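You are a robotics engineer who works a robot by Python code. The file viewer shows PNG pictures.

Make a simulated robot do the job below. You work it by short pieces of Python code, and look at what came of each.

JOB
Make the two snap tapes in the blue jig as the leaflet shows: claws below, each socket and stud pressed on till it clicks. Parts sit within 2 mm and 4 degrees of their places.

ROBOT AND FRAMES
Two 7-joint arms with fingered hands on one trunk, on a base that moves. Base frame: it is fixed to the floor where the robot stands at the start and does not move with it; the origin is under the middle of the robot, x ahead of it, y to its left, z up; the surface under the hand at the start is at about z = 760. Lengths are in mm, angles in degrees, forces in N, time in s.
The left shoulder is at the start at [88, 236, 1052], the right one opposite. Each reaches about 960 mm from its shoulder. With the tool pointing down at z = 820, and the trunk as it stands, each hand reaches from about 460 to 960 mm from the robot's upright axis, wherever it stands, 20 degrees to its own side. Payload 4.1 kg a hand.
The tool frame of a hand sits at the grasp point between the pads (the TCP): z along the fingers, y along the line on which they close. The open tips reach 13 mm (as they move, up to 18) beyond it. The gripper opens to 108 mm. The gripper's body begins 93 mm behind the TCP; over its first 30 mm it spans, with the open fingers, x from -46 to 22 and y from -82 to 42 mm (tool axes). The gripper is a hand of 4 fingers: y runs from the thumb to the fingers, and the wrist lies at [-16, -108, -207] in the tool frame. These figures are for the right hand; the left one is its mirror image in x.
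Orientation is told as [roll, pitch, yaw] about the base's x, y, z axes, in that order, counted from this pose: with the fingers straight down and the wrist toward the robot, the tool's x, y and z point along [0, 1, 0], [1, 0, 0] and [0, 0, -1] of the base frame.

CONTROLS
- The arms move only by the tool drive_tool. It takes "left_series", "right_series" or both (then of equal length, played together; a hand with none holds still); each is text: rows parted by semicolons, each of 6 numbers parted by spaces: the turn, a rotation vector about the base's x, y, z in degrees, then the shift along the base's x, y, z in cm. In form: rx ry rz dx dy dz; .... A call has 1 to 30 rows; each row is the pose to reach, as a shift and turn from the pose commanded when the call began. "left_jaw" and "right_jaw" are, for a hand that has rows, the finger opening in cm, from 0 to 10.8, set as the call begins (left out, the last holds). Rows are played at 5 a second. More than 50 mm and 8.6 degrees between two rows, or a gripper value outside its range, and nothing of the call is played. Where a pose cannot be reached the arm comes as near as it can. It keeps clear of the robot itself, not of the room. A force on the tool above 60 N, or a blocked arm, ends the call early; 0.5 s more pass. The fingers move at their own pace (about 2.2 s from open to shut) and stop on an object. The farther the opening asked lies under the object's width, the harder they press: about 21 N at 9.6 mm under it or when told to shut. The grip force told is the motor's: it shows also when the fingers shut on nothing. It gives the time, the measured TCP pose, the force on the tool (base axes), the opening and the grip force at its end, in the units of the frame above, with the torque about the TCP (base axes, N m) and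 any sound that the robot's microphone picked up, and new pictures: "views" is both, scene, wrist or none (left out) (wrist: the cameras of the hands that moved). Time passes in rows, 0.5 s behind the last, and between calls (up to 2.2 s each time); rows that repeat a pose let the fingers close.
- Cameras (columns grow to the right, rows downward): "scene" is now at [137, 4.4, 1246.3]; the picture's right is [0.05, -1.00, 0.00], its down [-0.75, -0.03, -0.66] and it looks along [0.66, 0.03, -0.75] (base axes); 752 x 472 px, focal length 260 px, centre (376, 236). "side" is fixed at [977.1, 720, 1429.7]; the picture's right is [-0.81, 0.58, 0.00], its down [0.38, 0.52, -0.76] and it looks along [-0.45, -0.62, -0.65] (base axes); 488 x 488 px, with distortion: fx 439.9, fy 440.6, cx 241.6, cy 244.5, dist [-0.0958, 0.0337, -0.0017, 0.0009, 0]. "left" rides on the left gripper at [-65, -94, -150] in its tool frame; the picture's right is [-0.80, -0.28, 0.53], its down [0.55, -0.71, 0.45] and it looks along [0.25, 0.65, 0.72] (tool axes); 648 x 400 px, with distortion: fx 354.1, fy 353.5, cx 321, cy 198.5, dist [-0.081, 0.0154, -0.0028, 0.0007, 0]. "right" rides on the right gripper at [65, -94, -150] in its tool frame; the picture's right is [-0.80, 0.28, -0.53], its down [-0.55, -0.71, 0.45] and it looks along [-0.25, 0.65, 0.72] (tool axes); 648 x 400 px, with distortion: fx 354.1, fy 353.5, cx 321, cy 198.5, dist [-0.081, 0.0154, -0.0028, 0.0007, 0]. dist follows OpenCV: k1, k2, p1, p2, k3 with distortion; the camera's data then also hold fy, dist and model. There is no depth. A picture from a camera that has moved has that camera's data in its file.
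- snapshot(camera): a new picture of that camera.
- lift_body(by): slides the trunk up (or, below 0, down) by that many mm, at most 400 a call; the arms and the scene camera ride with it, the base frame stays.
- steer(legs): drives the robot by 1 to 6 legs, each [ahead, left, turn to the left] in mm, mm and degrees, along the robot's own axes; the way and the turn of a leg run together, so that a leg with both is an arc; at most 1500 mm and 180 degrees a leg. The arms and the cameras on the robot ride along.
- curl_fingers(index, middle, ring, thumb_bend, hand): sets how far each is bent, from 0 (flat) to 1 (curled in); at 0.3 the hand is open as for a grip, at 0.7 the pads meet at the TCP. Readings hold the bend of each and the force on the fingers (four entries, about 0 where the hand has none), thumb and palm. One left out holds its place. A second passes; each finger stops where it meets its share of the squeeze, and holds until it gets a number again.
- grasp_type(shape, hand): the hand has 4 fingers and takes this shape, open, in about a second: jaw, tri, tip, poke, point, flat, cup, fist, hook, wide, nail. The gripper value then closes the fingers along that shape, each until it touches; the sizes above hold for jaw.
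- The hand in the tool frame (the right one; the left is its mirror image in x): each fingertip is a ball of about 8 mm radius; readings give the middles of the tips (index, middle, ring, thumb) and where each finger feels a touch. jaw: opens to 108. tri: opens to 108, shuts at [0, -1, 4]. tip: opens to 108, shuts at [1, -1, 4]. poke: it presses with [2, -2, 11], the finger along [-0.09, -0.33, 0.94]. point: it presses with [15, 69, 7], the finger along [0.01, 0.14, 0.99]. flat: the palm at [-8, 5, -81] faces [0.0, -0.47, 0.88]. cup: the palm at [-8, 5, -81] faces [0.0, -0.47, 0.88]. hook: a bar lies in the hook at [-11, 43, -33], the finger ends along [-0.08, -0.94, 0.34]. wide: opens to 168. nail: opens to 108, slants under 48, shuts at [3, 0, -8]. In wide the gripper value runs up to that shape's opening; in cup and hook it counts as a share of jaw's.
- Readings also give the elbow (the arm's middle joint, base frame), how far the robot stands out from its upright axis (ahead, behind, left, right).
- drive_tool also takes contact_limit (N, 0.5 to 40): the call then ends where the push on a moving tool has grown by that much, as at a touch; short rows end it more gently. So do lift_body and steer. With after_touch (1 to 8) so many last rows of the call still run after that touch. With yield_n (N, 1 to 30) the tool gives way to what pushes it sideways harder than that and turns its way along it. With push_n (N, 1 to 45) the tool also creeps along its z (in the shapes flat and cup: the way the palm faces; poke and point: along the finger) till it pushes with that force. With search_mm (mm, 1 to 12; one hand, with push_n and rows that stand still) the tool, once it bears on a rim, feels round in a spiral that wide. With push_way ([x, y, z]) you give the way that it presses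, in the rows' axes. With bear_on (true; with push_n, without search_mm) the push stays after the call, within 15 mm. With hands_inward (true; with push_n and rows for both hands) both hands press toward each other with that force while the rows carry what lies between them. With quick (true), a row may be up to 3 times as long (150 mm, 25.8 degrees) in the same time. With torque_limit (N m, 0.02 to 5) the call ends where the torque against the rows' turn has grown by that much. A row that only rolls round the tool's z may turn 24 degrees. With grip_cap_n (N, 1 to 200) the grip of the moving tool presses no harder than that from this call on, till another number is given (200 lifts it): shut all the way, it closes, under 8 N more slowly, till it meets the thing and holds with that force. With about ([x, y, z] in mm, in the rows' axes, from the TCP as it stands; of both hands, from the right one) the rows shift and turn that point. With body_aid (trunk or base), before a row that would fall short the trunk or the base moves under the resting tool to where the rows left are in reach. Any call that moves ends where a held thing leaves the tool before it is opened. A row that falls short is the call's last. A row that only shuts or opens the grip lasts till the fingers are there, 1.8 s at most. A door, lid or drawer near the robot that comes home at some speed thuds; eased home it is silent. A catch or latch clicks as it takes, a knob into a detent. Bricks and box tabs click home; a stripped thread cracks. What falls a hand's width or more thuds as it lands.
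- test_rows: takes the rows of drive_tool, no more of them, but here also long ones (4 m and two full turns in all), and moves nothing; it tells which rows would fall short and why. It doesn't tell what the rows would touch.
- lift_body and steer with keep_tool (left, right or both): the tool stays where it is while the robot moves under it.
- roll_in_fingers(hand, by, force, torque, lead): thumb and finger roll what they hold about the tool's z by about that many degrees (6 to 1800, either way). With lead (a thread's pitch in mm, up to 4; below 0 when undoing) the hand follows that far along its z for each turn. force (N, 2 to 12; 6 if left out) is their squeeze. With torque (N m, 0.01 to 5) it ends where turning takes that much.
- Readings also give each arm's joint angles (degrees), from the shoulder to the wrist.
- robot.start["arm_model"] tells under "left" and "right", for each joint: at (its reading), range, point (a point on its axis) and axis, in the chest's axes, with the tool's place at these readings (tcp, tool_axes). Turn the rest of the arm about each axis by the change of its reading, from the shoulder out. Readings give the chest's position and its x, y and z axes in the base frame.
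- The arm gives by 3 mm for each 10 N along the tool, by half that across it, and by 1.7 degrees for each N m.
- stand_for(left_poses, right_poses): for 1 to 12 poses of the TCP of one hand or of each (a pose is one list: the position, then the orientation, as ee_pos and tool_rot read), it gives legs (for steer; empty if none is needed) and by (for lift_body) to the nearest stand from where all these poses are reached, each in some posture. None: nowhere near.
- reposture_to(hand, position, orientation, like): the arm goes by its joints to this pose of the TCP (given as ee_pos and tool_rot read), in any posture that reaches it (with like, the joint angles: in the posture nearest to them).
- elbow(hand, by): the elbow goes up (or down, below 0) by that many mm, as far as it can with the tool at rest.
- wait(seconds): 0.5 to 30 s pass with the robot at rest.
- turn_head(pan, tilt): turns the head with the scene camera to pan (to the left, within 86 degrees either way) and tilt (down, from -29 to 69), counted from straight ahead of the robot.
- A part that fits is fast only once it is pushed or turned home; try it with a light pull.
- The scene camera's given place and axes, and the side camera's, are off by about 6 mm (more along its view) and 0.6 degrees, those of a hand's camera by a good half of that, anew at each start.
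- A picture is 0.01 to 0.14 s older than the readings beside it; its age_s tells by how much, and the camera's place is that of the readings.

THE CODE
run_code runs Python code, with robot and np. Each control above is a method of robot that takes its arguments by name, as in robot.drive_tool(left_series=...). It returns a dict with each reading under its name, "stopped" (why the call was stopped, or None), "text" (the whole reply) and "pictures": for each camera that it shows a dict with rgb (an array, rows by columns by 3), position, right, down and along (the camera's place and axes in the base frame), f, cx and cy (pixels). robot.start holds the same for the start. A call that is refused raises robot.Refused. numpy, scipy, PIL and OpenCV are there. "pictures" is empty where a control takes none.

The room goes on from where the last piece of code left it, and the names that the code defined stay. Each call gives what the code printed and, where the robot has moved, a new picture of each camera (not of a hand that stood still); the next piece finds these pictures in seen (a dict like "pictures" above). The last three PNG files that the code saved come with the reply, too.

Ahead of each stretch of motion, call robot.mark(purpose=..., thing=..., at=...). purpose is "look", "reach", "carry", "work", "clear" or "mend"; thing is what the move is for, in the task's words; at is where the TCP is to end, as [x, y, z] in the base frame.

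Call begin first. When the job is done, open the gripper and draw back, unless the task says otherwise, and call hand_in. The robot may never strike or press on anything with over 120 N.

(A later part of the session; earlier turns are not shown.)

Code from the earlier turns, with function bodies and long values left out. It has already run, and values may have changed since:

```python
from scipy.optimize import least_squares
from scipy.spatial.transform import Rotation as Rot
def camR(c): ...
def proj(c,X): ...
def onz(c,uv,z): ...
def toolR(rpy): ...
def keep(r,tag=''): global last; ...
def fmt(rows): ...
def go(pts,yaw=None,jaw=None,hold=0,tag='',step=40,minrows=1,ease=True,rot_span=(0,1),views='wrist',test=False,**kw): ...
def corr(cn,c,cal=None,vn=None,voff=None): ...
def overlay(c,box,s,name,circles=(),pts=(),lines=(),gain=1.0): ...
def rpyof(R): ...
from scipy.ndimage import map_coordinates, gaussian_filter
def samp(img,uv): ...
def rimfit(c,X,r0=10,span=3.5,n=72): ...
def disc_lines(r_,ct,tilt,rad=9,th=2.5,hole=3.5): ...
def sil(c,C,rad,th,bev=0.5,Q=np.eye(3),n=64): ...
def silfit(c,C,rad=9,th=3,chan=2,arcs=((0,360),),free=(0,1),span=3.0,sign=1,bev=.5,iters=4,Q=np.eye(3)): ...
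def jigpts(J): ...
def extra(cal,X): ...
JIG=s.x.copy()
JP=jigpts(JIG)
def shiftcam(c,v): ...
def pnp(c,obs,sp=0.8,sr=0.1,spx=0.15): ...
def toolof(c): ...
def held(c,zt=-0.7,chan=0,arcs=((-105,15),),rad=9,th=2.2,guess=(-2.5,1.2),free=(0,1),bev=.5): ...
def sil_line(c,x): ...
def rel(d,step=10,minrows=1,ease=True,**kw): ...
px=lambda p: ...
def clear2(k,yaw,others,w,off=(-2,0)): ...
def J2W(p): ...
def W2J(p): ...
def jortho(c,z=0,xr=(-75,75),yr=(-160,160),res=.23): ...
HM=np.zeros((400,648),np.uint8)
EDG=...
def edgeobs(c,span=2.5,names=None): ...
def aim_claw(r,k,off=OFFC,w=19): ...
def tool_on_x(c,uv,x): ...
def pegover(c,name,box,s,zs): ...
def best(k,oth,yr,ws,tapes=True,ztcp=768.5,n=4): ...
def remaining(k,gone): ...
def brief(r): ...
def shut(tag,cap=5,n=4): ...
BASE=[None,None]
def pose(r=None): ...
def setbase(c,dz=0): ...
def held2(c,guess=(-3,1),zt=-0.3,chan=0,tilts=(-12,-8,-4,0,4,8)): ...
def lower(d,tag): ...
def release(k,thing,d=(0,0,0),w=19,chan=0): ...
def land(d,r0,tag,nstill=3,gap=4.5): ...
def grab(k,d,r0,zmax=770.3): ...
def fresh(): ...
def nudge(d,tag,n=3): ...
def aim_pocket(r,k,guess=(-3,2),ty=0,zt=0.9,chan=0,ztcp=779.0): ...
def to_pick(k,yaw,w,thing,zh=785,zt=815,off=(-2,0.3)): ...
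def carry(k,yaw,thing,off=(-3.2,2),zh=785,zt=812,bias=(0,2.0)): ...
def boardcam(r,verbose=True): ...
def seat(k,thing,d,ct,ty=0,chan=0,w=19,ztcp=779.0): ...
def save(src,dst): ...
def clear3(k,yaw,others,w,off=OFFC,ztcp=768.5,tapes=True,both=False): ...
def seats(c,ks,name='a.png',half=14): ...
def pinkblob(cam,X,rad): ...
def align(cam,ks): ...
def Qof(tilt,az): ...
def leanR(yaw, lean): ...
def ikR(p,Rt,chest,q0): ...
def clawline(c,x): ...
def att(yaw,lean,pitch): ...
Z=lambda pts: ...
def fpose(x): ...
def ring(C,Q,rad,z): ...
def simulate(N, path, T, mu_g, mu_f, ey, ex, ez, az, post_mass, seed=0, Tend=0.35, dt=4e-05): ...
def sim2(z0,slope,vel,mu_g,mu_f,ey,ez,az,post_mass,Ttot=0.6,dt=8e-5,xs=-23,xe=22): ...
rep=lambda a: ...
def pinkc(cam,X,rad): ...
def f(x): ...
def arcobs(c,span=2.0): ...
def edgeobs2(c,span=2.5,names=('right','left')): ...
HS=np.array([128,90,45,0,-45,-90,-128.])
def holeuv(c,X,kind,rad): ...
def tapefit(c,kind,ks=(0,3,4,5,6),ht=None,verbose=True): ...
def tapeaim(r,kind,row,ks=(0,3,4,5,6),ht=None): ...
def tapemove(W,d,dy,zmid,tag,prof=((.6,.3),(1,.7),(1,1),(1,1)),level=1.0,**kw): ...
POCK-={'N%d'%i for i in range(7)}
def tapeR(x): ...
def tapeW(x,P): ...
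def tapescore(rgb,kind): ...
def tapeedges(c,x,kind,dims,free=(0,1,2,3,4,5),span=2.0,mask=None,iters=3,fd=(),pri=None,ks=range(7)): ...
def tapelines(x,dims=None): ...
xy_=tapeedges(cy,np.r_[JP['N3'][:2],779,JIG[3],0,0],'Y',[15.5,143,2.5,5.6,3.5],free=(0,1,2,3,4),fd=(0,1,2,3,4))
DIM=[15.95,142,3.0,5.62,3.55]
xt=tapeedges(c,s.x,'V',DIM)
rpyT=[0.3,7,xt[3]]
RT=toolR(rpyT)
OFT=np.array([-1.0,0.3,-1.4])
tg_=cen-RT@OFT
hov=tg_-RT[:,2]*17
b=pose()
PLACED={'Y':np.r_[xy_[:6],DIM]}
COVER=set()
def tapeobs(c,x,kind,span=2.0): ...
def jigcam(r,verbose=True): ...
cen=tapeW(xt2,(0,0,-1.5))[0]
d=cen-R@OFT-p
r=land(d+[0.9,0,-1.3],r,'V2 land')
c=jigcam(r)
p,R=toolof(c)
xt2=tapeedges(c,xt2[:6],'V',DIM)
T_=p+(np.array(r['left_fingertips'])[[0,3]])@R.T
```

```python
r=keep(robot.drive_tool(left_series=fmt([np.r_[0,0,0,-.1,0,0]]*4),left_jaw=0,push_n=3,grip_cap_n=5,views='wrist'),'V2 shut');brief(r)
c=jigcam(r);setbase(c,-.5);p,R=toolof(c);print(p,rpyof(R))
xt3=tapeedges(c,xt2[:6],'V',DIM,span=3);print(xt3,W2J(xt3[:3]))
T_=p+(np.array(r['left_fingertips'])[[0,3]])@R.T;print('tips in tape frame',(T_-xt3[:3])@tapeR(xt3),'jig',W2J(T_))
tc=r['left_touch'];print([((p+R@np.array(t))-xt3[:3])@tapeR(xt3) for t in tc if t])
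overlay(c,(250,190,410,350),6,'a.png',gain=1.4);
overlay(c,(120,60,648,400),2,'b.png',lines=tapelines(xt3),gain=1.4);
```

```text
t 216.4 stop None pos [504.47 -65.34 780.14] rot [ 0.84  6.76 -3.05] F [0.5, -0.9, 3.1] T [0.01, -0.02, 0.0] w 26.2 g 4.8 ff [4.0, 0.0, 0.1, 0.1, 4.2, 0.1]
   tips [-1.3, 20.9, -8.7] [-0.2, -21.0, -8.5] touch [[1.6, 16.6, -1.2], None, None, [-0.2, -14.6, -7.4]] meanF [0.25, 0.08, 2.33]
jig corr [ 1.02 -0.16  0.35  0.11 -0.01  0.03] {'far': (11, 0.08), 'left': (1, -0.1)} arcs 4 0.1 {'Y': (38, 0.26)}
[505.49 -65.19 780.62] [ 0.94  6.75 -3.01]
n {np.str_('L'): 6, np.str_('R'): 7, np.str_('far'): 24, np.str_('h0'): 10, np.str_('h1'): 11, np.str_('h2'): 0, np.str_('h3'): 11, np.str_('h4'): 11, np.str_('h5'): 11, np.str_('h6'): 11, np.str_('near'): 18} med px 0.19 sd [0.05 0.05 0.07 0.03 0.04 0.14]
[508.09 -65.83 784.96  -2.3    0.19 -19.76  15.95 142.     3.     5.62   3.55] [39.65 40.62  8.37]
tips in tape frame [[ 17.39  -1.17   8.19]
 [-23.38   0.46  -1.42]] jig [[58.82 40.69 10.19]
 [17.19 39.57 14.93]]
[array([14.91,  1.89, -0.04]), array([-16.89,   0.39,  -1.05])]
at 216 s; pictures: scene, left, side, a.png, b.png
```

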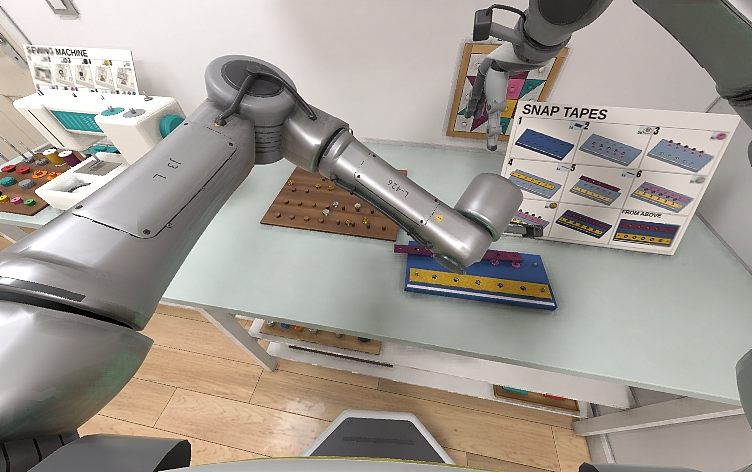

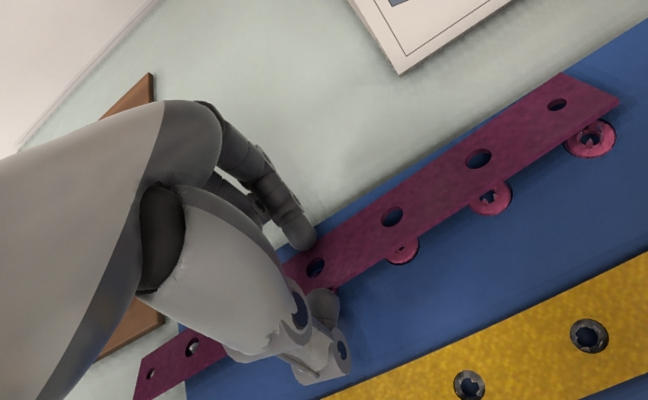

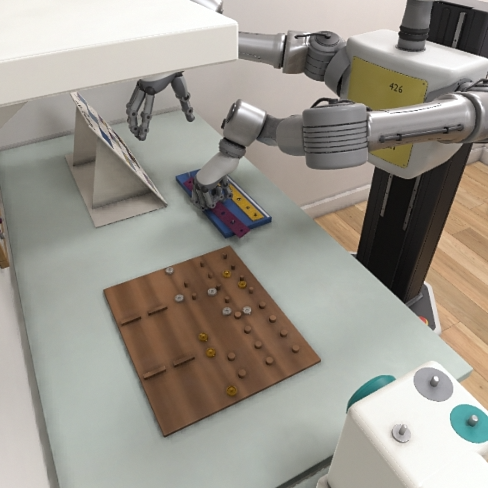

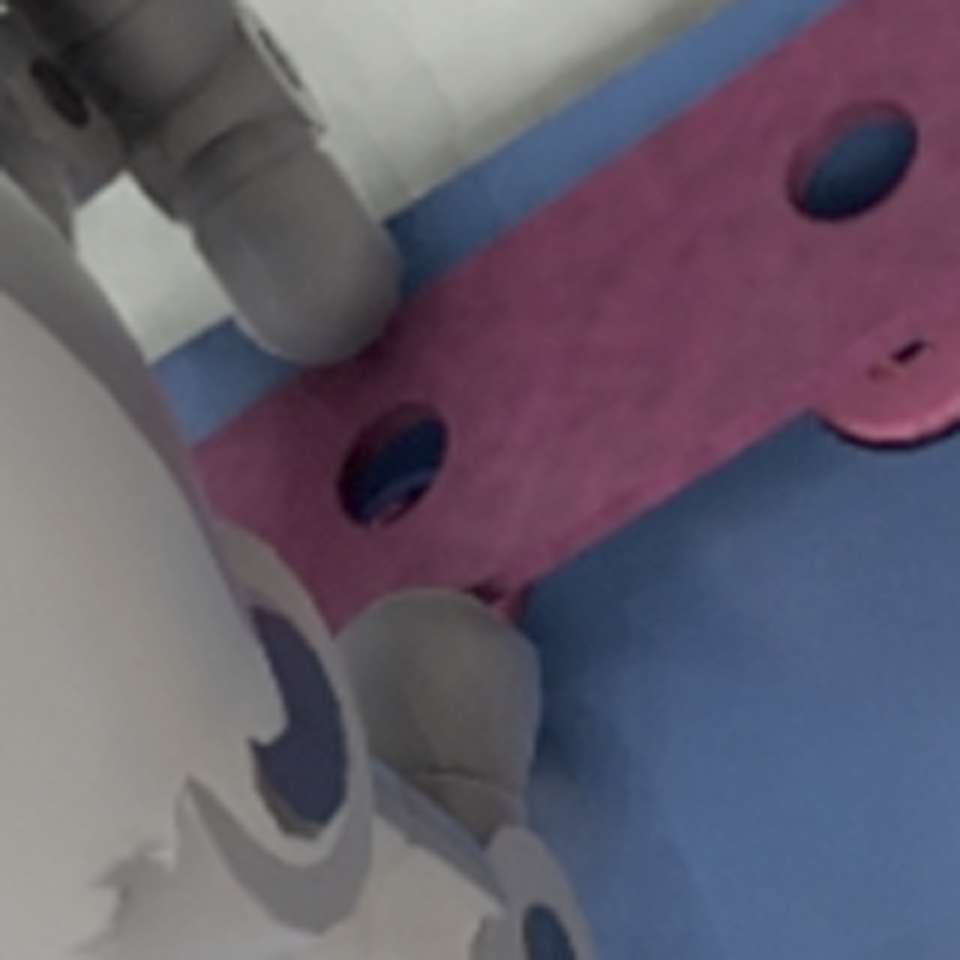

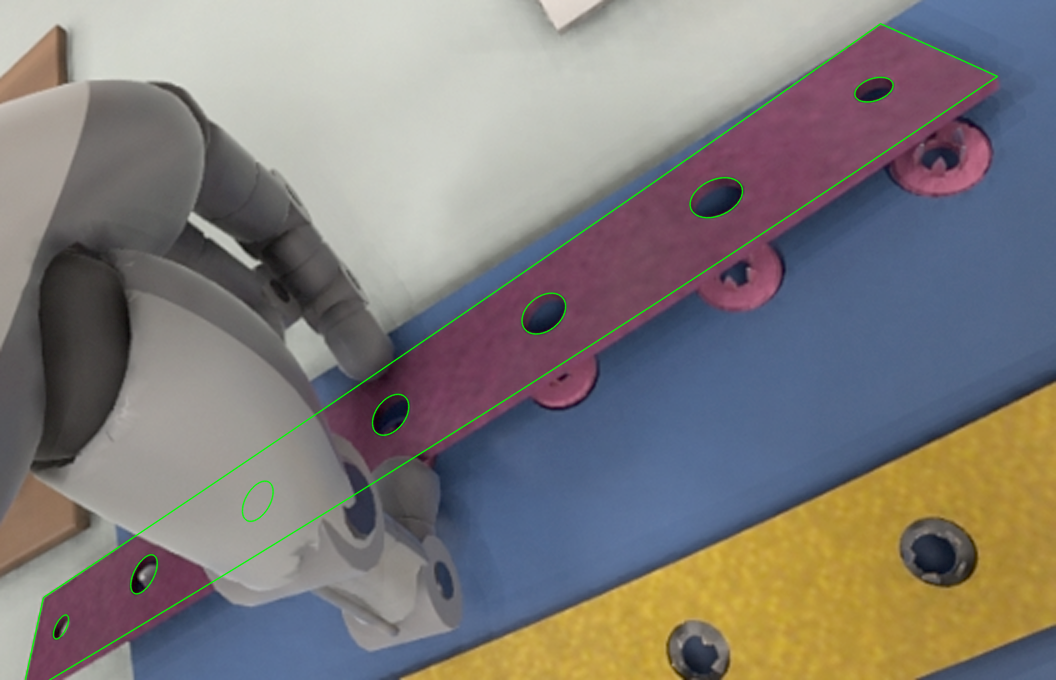

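```python
def inhand(x,p,R): return ((x[:3]-p)@R,R.T@tapeR(x))
def fromhand(h,p,R):
    Q=R@h[1];z,xx,yy=Rot.from_matrix(Q).as_euler('ZXY',degrees=True);return np.r_[p+R@h[0],z,xx,-yy]
H=inhand(xt3,p,R);print(fromhand(H,p,R))
ax=tapeR(xt3)[:,1]
prof=[(0,3),(0,6.5),(-3,10),(-7.5,13),(-12,15),(-15,16),(-15,16)]
rows=[np.r_[ax*a,0,0,z/10] for a,z in prof]
print(robot.test_rows(left_series=fmt(rows))['text'][:100])
r=keep(robot.drive_tool(left_series=fmt(rows),views='wrist'),'V2 lift');brief(r)
c=jigcam(r);setbase(c);p,R=toolof(c);print(p,rpyof(R))
xg=fromhand(H,p,R);print('guess',xg)
overlay(c,(120,30,648,400),2,'b.png',lines=tapelines(xg,DIM),gain=1.4);
```

```text
[508.09 -65.83 784.96  -2.3    0.19 -19.76]
every row is in reach
left fingertips at the last pose, as now bent (base frame): [[522.0, -66.0, 80
t 219.9 stop None pos [504.7  -63.88 795.65] rot [ 0.83 -8.03 -3.14] F [-1.4, -0.1, -0.2] T [-0.01, 0.0, 0.01] w 26.6 g 5.0 ff [4.1, 0.1, 0.0, 0.0, 3.8, 0.0]
   tips [-1.3, 20.9, -8.7] [0.4, -21.4, -10.0] touch [[2.8, 17.2, -0.9], None, None, [-0.8, -13.4, -7.9]] meanF None
jig corr [ 0.34 -1.15 -0.45 -0.01  0.07 -0.02] {'far': (2, 0.05)} arcs 13 0.11 {'Y': (33, 0.24)}
[504.91 -65.09 795.04] [ 0.81 -7.96 -3.15]
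guess [506.32 -65.66 799.91  -2.44  -0.13  -5.05]
at 220 s; pictures: scene, left, side, b.png
```

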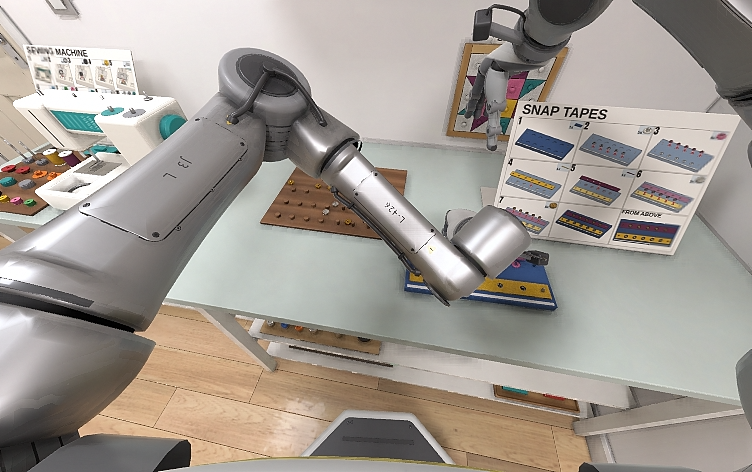

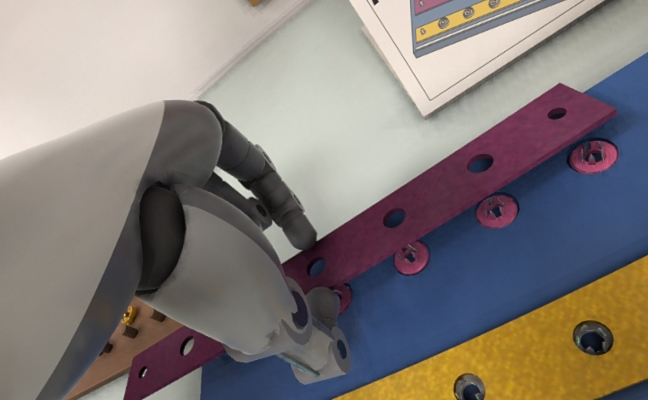

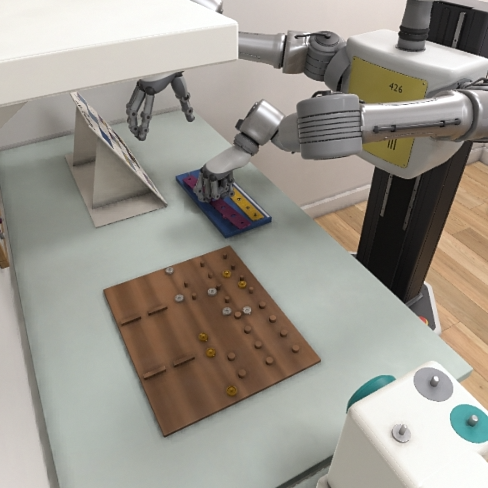

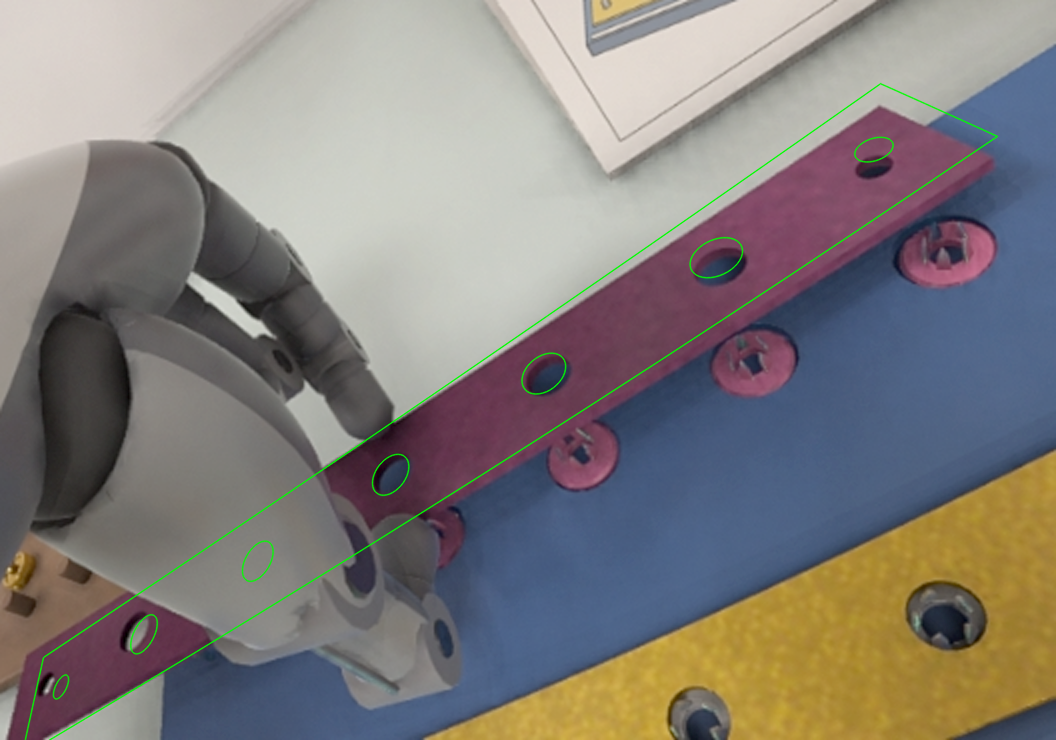

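```python
def tapeinit(c,x0,kind,pitches=np.arange(-8,8.1,.5),yaws=np.arange(-3,3.1,.5)):
    sc=tapescore(c['rgb'],kind);best_=None
    S=np.r_[np.arange(-138,-20,6),np.arange(100,139,6)]
    inn=np.array([(a,s,0) for s in S for a in (-14,14)]+[(a,s,0) for a in (-8,0,8) for s in(-140,140)]);out=np.array([(a,s,z) for s in S for a,z in ((-18,-3),(18,0))]+[(a,s,0) for a in (-8,0,8) for s in(-144,144)])
    for dp in pitches:
        for dy in yaws:
            x=np.array(x0[:6],float)+[0,0,0,dy,dp,0];g=lambda P:np.clip(samp(sc,np.clip(proj(c,tapeW(x,P)),0,[646,398])),0,45).sum()
            v=g(inn)-g(out)
            if best_ is None or v>best_[0]: best_=(v,x)
    return best_[1]
x4=tapeedges(c,tapeinit(c,xg,'V'),'V',DIM,span=2.5);print(x4,W2J(x4[:3]))
for i in (0,3,6): print(i,W2J(tapeW(x4,(0,HS[i],-3)))[0])
T_=p+(np.array(r['left_fingertips'])[[0,3]])@R.T;print('tips in tape frame',(T_-x4[:3])@tapeR(x4))
print([((p+R@np.array(t))-x4[:3])@tapeR(x4) for t in r['left_touch'] if t])
overlay(c,(110,30,648,400),2,'b.png',lines=tapelines(x4,DIM),gain=1.4);
```

```text
n {np.str_('L'): 5, np.str_('R'): 7, np.str_('far'): 17, np.str_('h0'): 11, np.str_('h1'): 11, np.str_('h2'): 0, np.str_('h3'): 11, np.str_('h4'): 11, np.str_('h5'): 11, np.str_('h6'): 11, np.str_('near'): 21} med px 0.2 sd [0.06 0.05 0.05 0.04 0.04 0.15]
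[506.72 -66.02 799.36  -1.9    2.62  -5.84  15.95 142.     3.     5.62   3.55] [38.31 40.28 22.76]
0 [ 28.7  167.92  25.64]
3 [37.99 40.39 19.78]
6 [ 47.28 -87.14  13.93]
tips in tape frame [[ 16.79  -0.65   8.97]
 [-24.55   1.73   0.05]]
[array([15.15,  3.23,  0.39]), array([-16.31,   0.34,  -0.03])]
at 220 s; pictures: b.png
```

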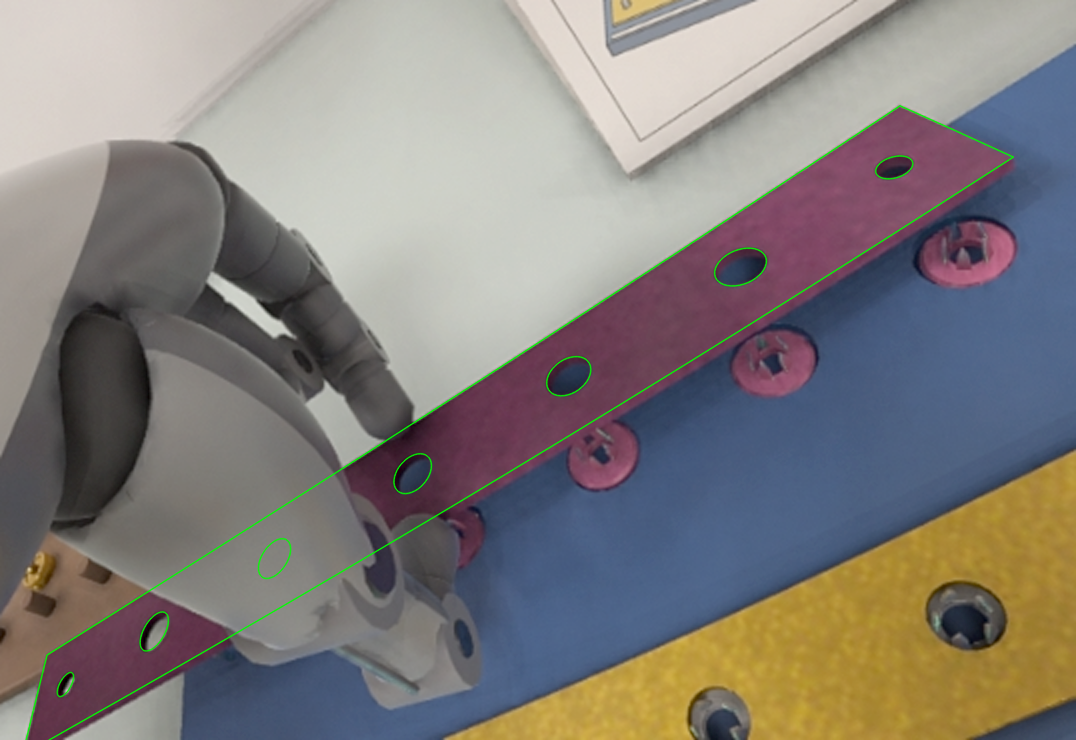

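```python
def tapeto(x,xg,prof,tag,**kw):
    # rows that take the held tape from pose x to pose xg; prof: (share of turn, share of xy, share of z)
    p,R=pose();D=tapeR(xg)@tapeR(x).T;rv=Rot.from_matrix(D).as_rotvec(degrees=True);rows=[]
    for a,b,cz in prof:
        Da=Rot.from_rotvec(rv*a,degrees=True).as_matrix();o=x[:3]+(xg[:3]-x[:3])*[b,b,cz]
        rows.append(np.r_[rv*a,(o+Da@(p-x[:3])-p)/10])
    r=keep(robot.drive_tool(left_series=fmt(rows),views='wrist',**kw),tag);brief(r);return r
def tapelook(r,H,row='F',kind='V'):
    c=jigcam(r);setbase(c);p,R=toolof(c);print('tcp',p,rpyof(R))
    x=tapeedges(c,tapeinit(c,fromhand(H,p,R),kind),kind,DIM,span=2.5);print('tape',x[:6])
    for i in (0,3,6): print('  hole',i,'underside - place',W2J(tapeW(x,(0,HS[i],-3)))[0]-W2J(JP[row+str(i)]))
    T_=p+(np.array(r['left_fingertips'])[[0,3]])@R.T;print('  tips in tape frame',(T_-x[:3])@tapeR(x))
    overlay(c,(110,30,648,400),2,'b.png',lines=tapelines(x,DIM),gain=1.4)
    return c,x,inhand(x,p,R)
H=inhand(x4,p,R)
xg=np.r_[JP['F3'][:2],JIG[2]+22.0,JIG[3],-0.8,-3]
robot.mark(purpose='mend',thing='fallen purple tape',at=[*JP['F3'][:2],784])
r=tapeto(x4,xg,[(.35,.08,0),(.7,.3,0),(.95,.6,.3),(1,.88,.7),(1,1,1),(1,1,1)],'V2 over')
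c,x5,H=tapelook(r,H)
```

```text
t 221.6 stop None pos [ 494.09 -103.79  795.04] rot [ -2.84 -11.11  -6.69] F [0.6, 0.0, 0.2] T [0.01, 0.04, 0.02] w 25.9 g 4.8 ff [4.1, 0.0, 0.1, 0.0, 4.2, 0.0]
   tips [-1.3, 20.9, -8.7] [0.3, -19.8, -8.3] touch [[2.6, 15.8, 0.0], None, None, [0.1, -15.3, -8.1]] meanF None
jig corr [ 0.55 -0.56 -0.31  0.03  0.01  0.04] {'sin': (1, -0.12), 'right': (2, -0.03)} arcs 1 0.08 {'Y': (43, 0.28)}
tcp [ 494.58 -104.2   794.73] [ -2.81 -11.09  -6.66]
n {np.str_('L'): 5, np.str_('R'): 7, np.str_('far'): 22, np.str_('h0'): 11, np.str_('h1'): 11, np.str_('h2'): 0, np.str_('h3'): 10, np.str_('h4'): 11, np.str_('h5'): 11, np.str_('h6'): 11, np.str_('near'): 19} med px 0.19 sd [0.06 0.05 0.05 0.04 0.03 0.14]
tape [ 495.49 -105.03  798.93   -6.71   -0.74   -2.13]
  hole 0 underside - place [ 0.69  0.25 17.69]
  hole 3 underside - place [-0.73  0.27 19.33]
  hole 6 underside - place [-2.15  0.28 20.98]
  tips in tape frame [[ 17.5   -0.25   9.06]
 [-22.02   1.4   -0.69]]
at 222 s; pictures: scene, left, side, b.png
```

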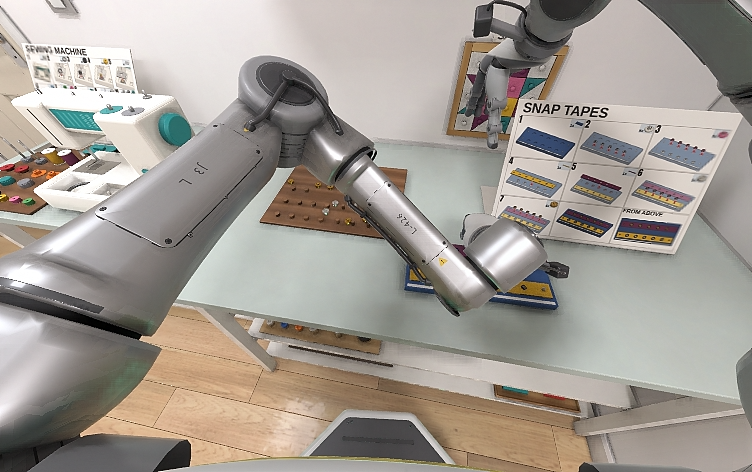

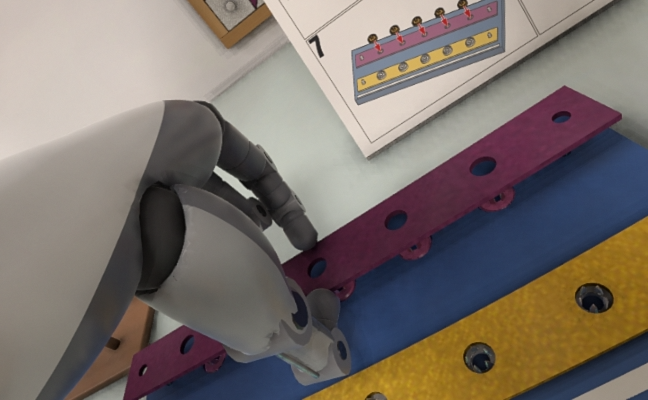

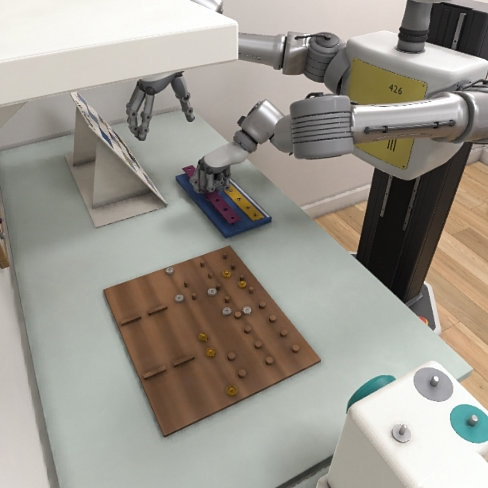

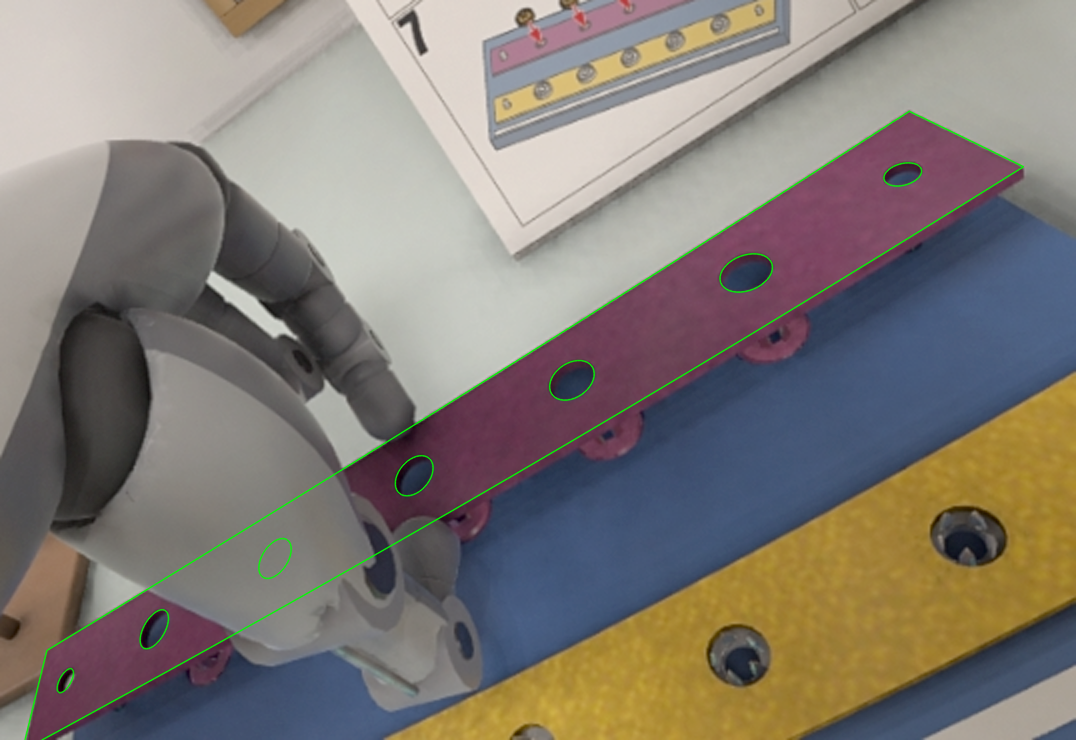

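```python
xg=np.r_[JP['F3'][:2],JIG[2]+16.0,JIG[3],0,-2.1]
r=tapeto(x5,xg,[(.7,.7,.3),(1,1,.7),(1,1,1),(1,1,1)],'V2 tips')
c,x5,H=tapelook(r,H)
overlay(c,(500,70,648,200),7,'a.png',gain=1.5);overlay(c,(115,330,235,400),8,'c.png',gain=1.5);
```

```text
t 222.9 stop None pos [ 494.33 -103.67  788.33] rot [ -1.94 -10.77  -6.32] F [1.1, 0.8, -0.2] T [-0.04, 0.01, -0.03] w 26.2 g 5.4 ff [4.1, 0.0, 0.0, 0.0, 4.1, 0.1]
   tips [-1.3, 20.9, -8.7] [0.3, -19.8, -8.3] touch [[3.0, 16.5, -1.6], None, None, [0.3, -14.4, -7.8]] meanF None
jig corr [ 1.29 -0.71 -0.25 -0.    0.01  0.  ] {'sin': (1, -0.14)} arcs 0  {'Y': (43, 0.27)}
tcp [ 495.59 -104.39  788.06] [ -1.95 -10.76  -6.31]
n {np.str_('L'): 5, np.str_('R'): 7, np.str_('far'): 22, np.str_('h0'): 11, np.str_('h1'): 11, np.str_('h2'): 0, np.str_('h3'): 11, np.str_('h4'): 11, np.str_('h5'): 11, np.str_('h6'): 11, np.str_('near'): 20} med px 0.17 sd [0.06 0.05 0.05 0.04 0.03 0.15]
tape [ 496.6  -105.32  792.32   -6.15    0.31   -2.27]
  hole 0 underside - place [ 0.58  0.14 13.42]
  hole 3 underside - place [ 0.39  0.14 12.72]
  hole 6 underside - place [ 0.21  0.15 12.03]
  tips in tape frame [[ 17.45  -0.2    8.93]
 [-22.09   1.46  -0.7 ]]
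at 223 s; pictures: scene, left, side, b.png, a.png, c.png
```

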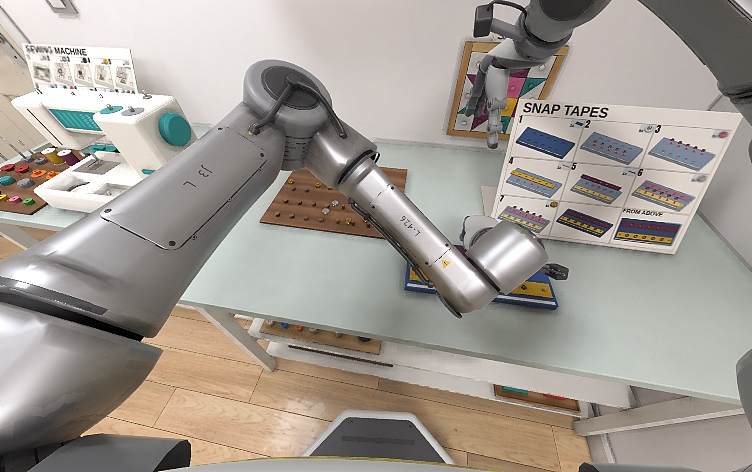

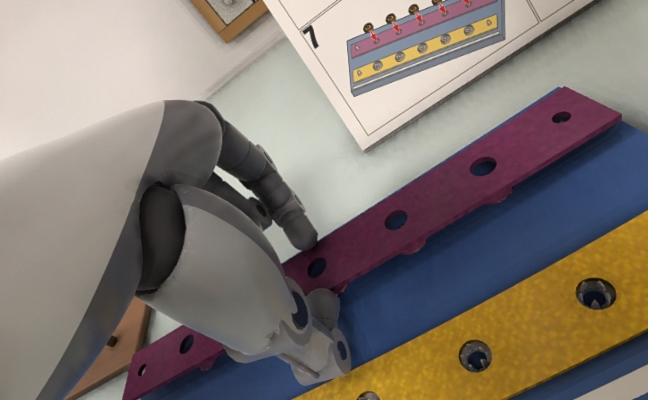

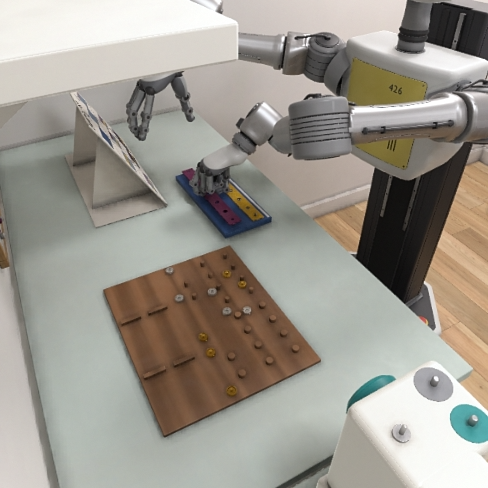

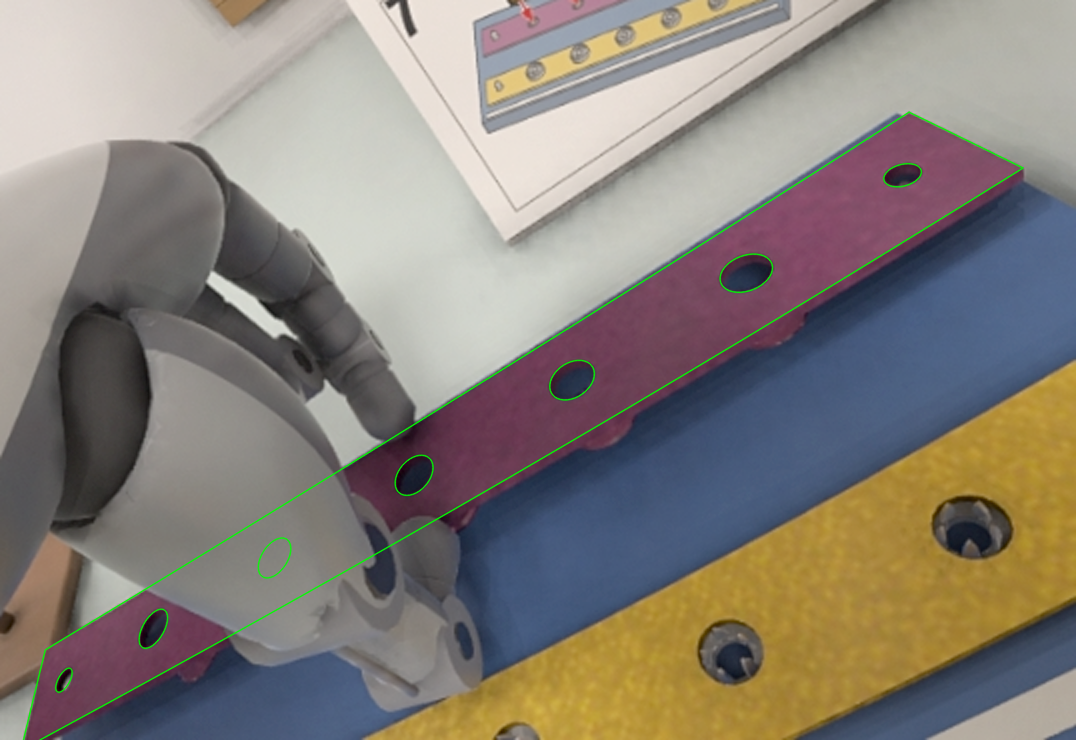

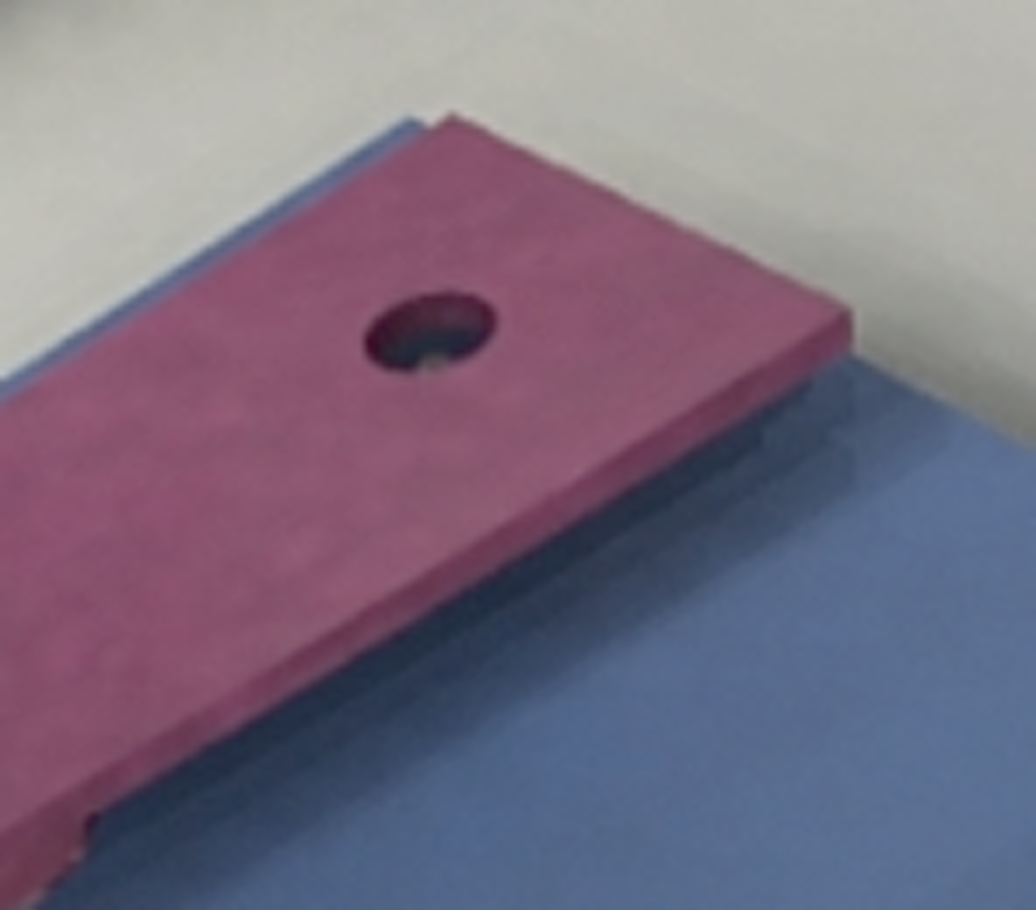

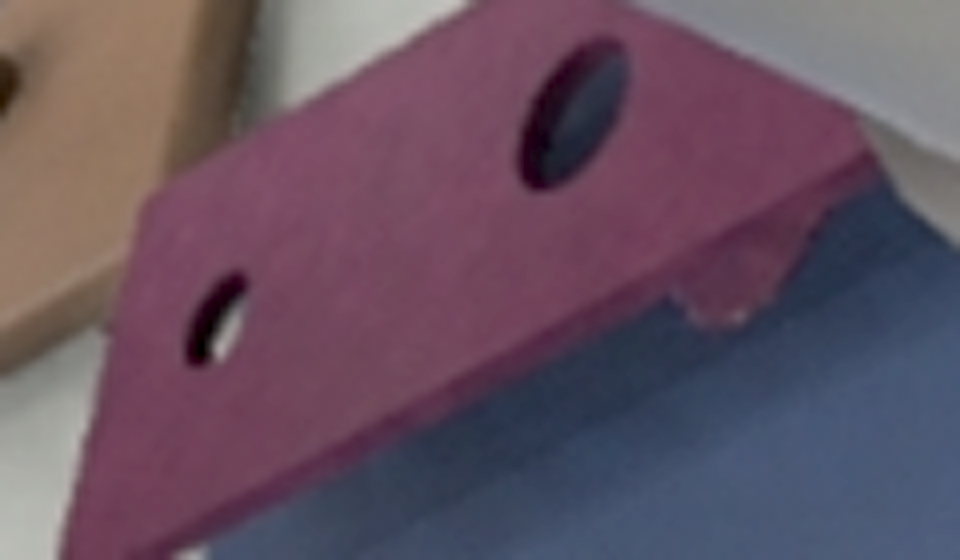

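```python
rows=[np.r_[0,0,0,-.04*min(1,s*2),-.01,-.75*s] for s in (.25,.5,.75,1,1)]
r=keep(robot.drive_tool(left_series=fmt(rows),contact_limit=3,views='wrist'),'V2 down');brief(r)
c,x5,H=tapelook(r,H)
overlay(c,(500,70,648,200),7,'a.png',gain=1.5);overlay(c,(115,330,235,400),8,'c.png',gain=1.5);
```

```text
t 224.4 stop None pos [ 495.1  -104.71  780.25] rot [ -1.95 -10.78  -6.37] F [0.2, 1.1, 0.2] T [0.01, -0.02, -0.04] w 25.9 g 5.0 ff [4.2, 0.1, 0.0, 0.0, 4.1, 0.1]
   tips [-1.3, 20.9, -8.7] [0.3, -19.8, -8.3] touch [[3.6, 16.1, -0.7], None, None, [0.3, -15.0, -8.2]] meanF None
jig corr [ 0.39 -0.51  0.73  0.03  0.11  0.03] {'far': (15, 0.05), 'sin': (2, -0.1), 'right': (2, 0.02)} arcs 0  {'Y': (45, 0.31)}
tcp [ 495.22 -105.09  780.78] [ -1.93 -10.67  -6.35]
n {np.str_('L'): 6, np.str_('R'): 7, np.str_('far'): 23, np.str_('h0'): 11, np.str_('h1'): 11, np.str_('h2'): 0, np.str_('h3'): 10, np.str_('h4'): 2, np.str_('h5'): 4, np.str_('h6'): 11, np.str_('near'): 23} med px 0.17 sd [0.05 0.07 0.05 0.04 0.04 0.14]
tape [ 496.11 -105.95  785.07   -6.23    0.5    -2.07]
  hole 0 underside - place [ 0.35 -0.53  6.61]
  hole 3 underside - place [-0.01 -0.52  5.48]
  hole 6 underside - place [-0.38 -0.52  4.35]
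  tips in tape frame [[ 17.63  -0.22   8.81]
 [-21.96   1.38  -0.62]]
at 224 s; pictures: scene, left, side, b.png, a.png, c.png
```

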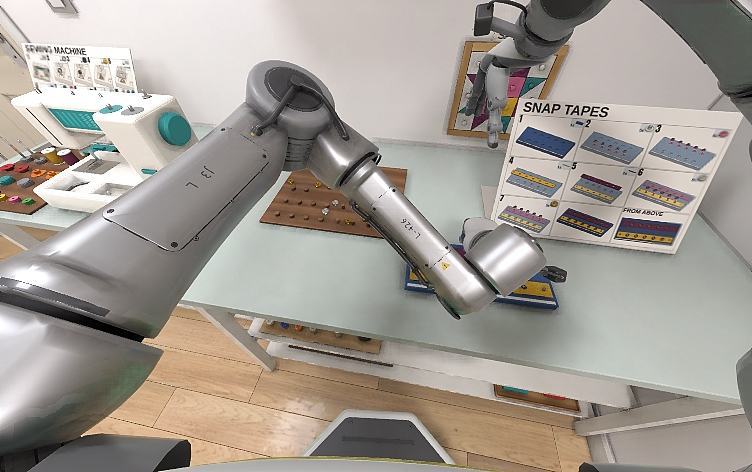

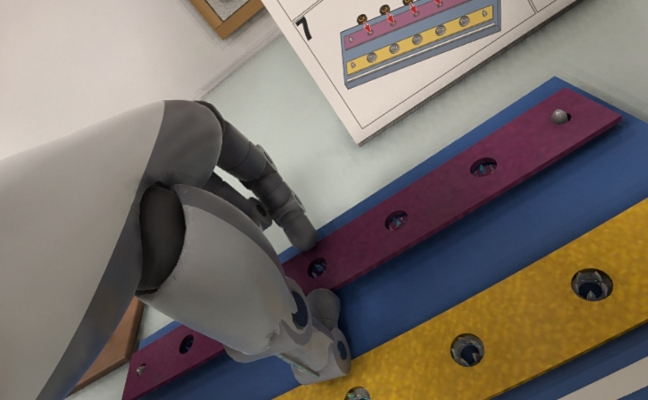

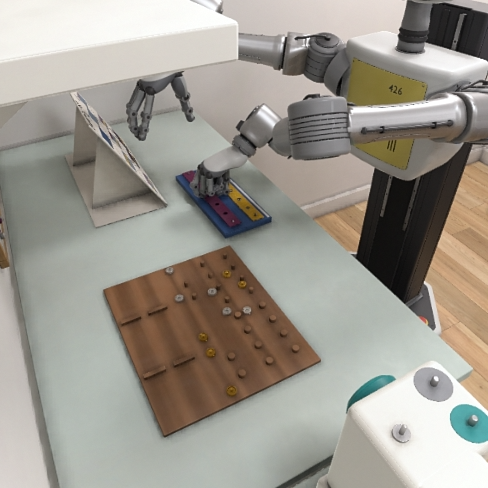

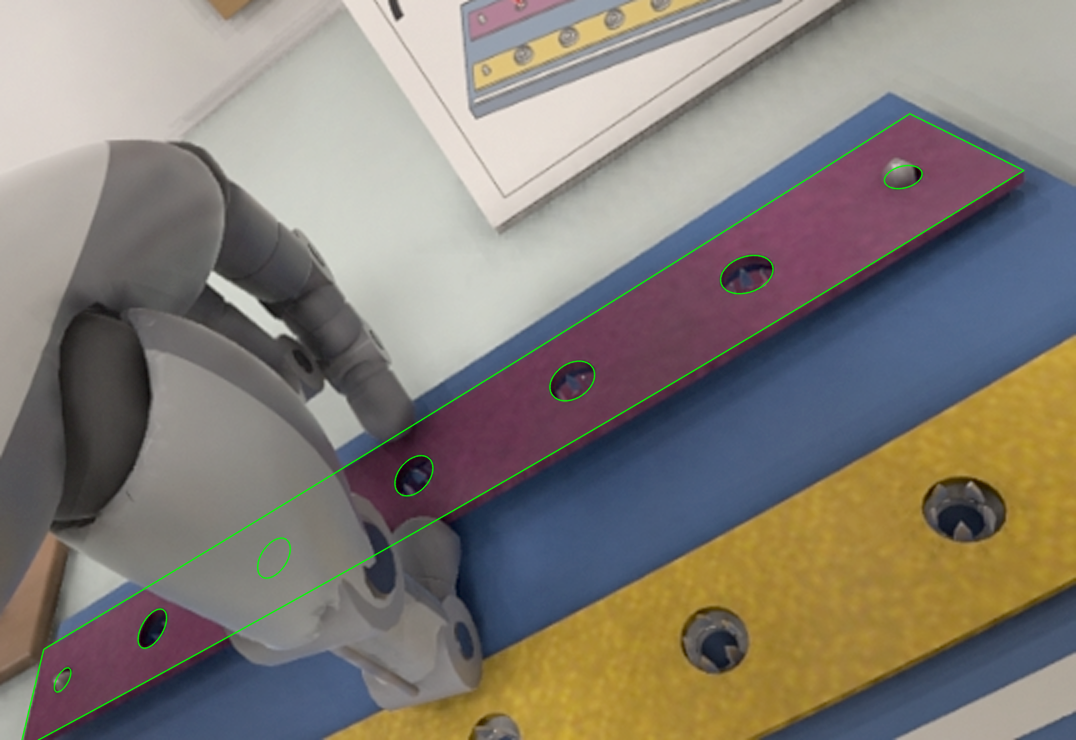

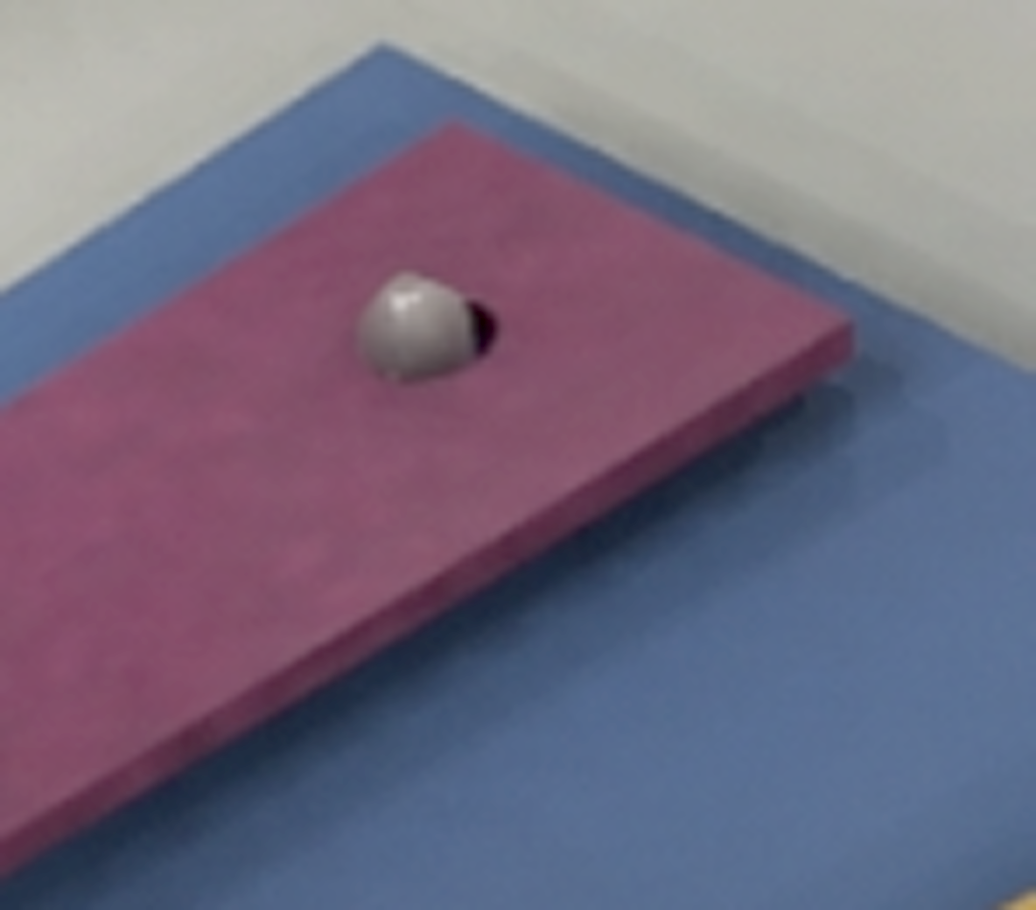

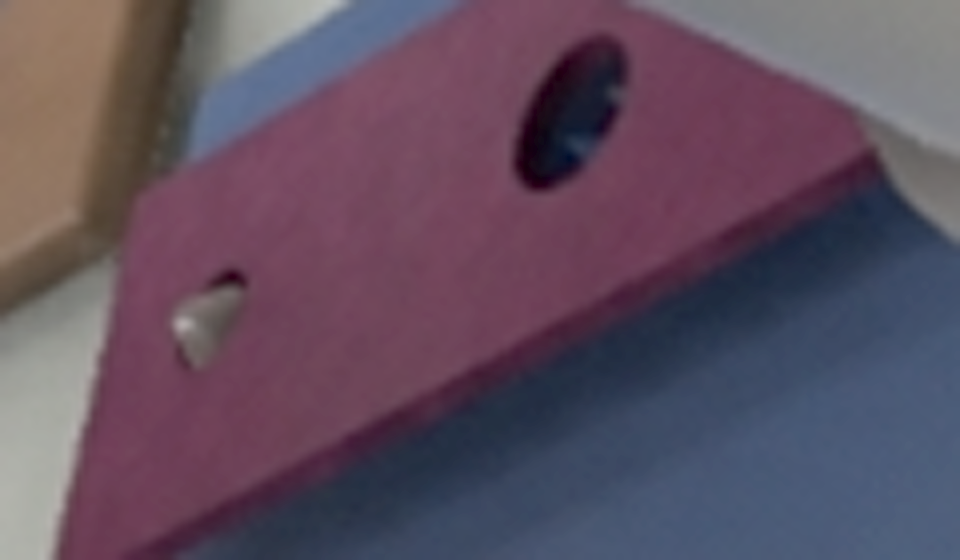

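```python
p,_=pose();robot.mark(purpose='clear',thing='purple tape',at=list(p+[0,0,2]))
r=keep(robot.drive_tool(left_series=fmt([np.r_[0,0,0,0,.02,z] for z in (0,.08,.2)]),left_jaw=3.5,views='wrist'),'V2 open');brief(r)
POCK=set()
c=jigcam(r);setbase(c);p,R=toolof(c)
x6=tapeedges(c,np.r_[JP['F3'][:2],779.4,JIG[3],0,0],'V',DIM,span=2.5);print(x6)
for i in (0,3,6): print('  hole',i,'top - place',W2J(tapeW(x6,(0,HS[i],0)))[0]-W2J(JP['F'+str(i)]))
overlay(c,(110,30,648,400),2,'b.png',lines=tapelines(x6,DIM),gain=1.4)
overlay(c,(290,60,648,310),3,'a.png',gain=1.6);
```

```text
t 226.3 stop None pos [ 493.84 -104.56  782.57] rot [ -1.99 -10.76  -6.35] F [0.3, 0.3, -0.4] T [0.0, 0.01, 0.0] w 35.3 g 0.1 ff [0.0, 0.1, 0.1, 0.0, 0.1, 0.0]
   tips [-1.4, 24.8, -6.9] [0.1, -26.0, -9.2] touch None meanF None
jig corr [ 1.35 -0.36  0.29  0.06  0.08  0.02] {'far': (14, 0.05), 'sin': (2, -0.1), 'right': (4, -0.01)} arcs 0  {'Y': (44, 0.28)}
n {np.str_('L'): 4, np.str_('R'): 7, np.str_('far'): 26, np.str_('h0'): 11, np.str_('h1'): 8, np.str_('h2'): 0, np.str_('h3'): 11, np.str_('h4'): 9, np.str_('h5'): 11, np.str_('h6'): 11, np.str_('near'): 18} med px 0.21 sd [0.06 0.08 0.07 0.05 0.05 0.16]
[ 497.11 -105.43  779.34   -6.15   -0.09   -0.06   15.95  142.      3.      5.62    3.55]
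  hole 0 top - place [1.22 0.07 2.54]
  hole 3 top - place [1.03 0.07 2.74]
  hole 6 top - place [0.85 0.07 2.94]
at 226 s; pictures: scene, left, side, b.png, a.png
```

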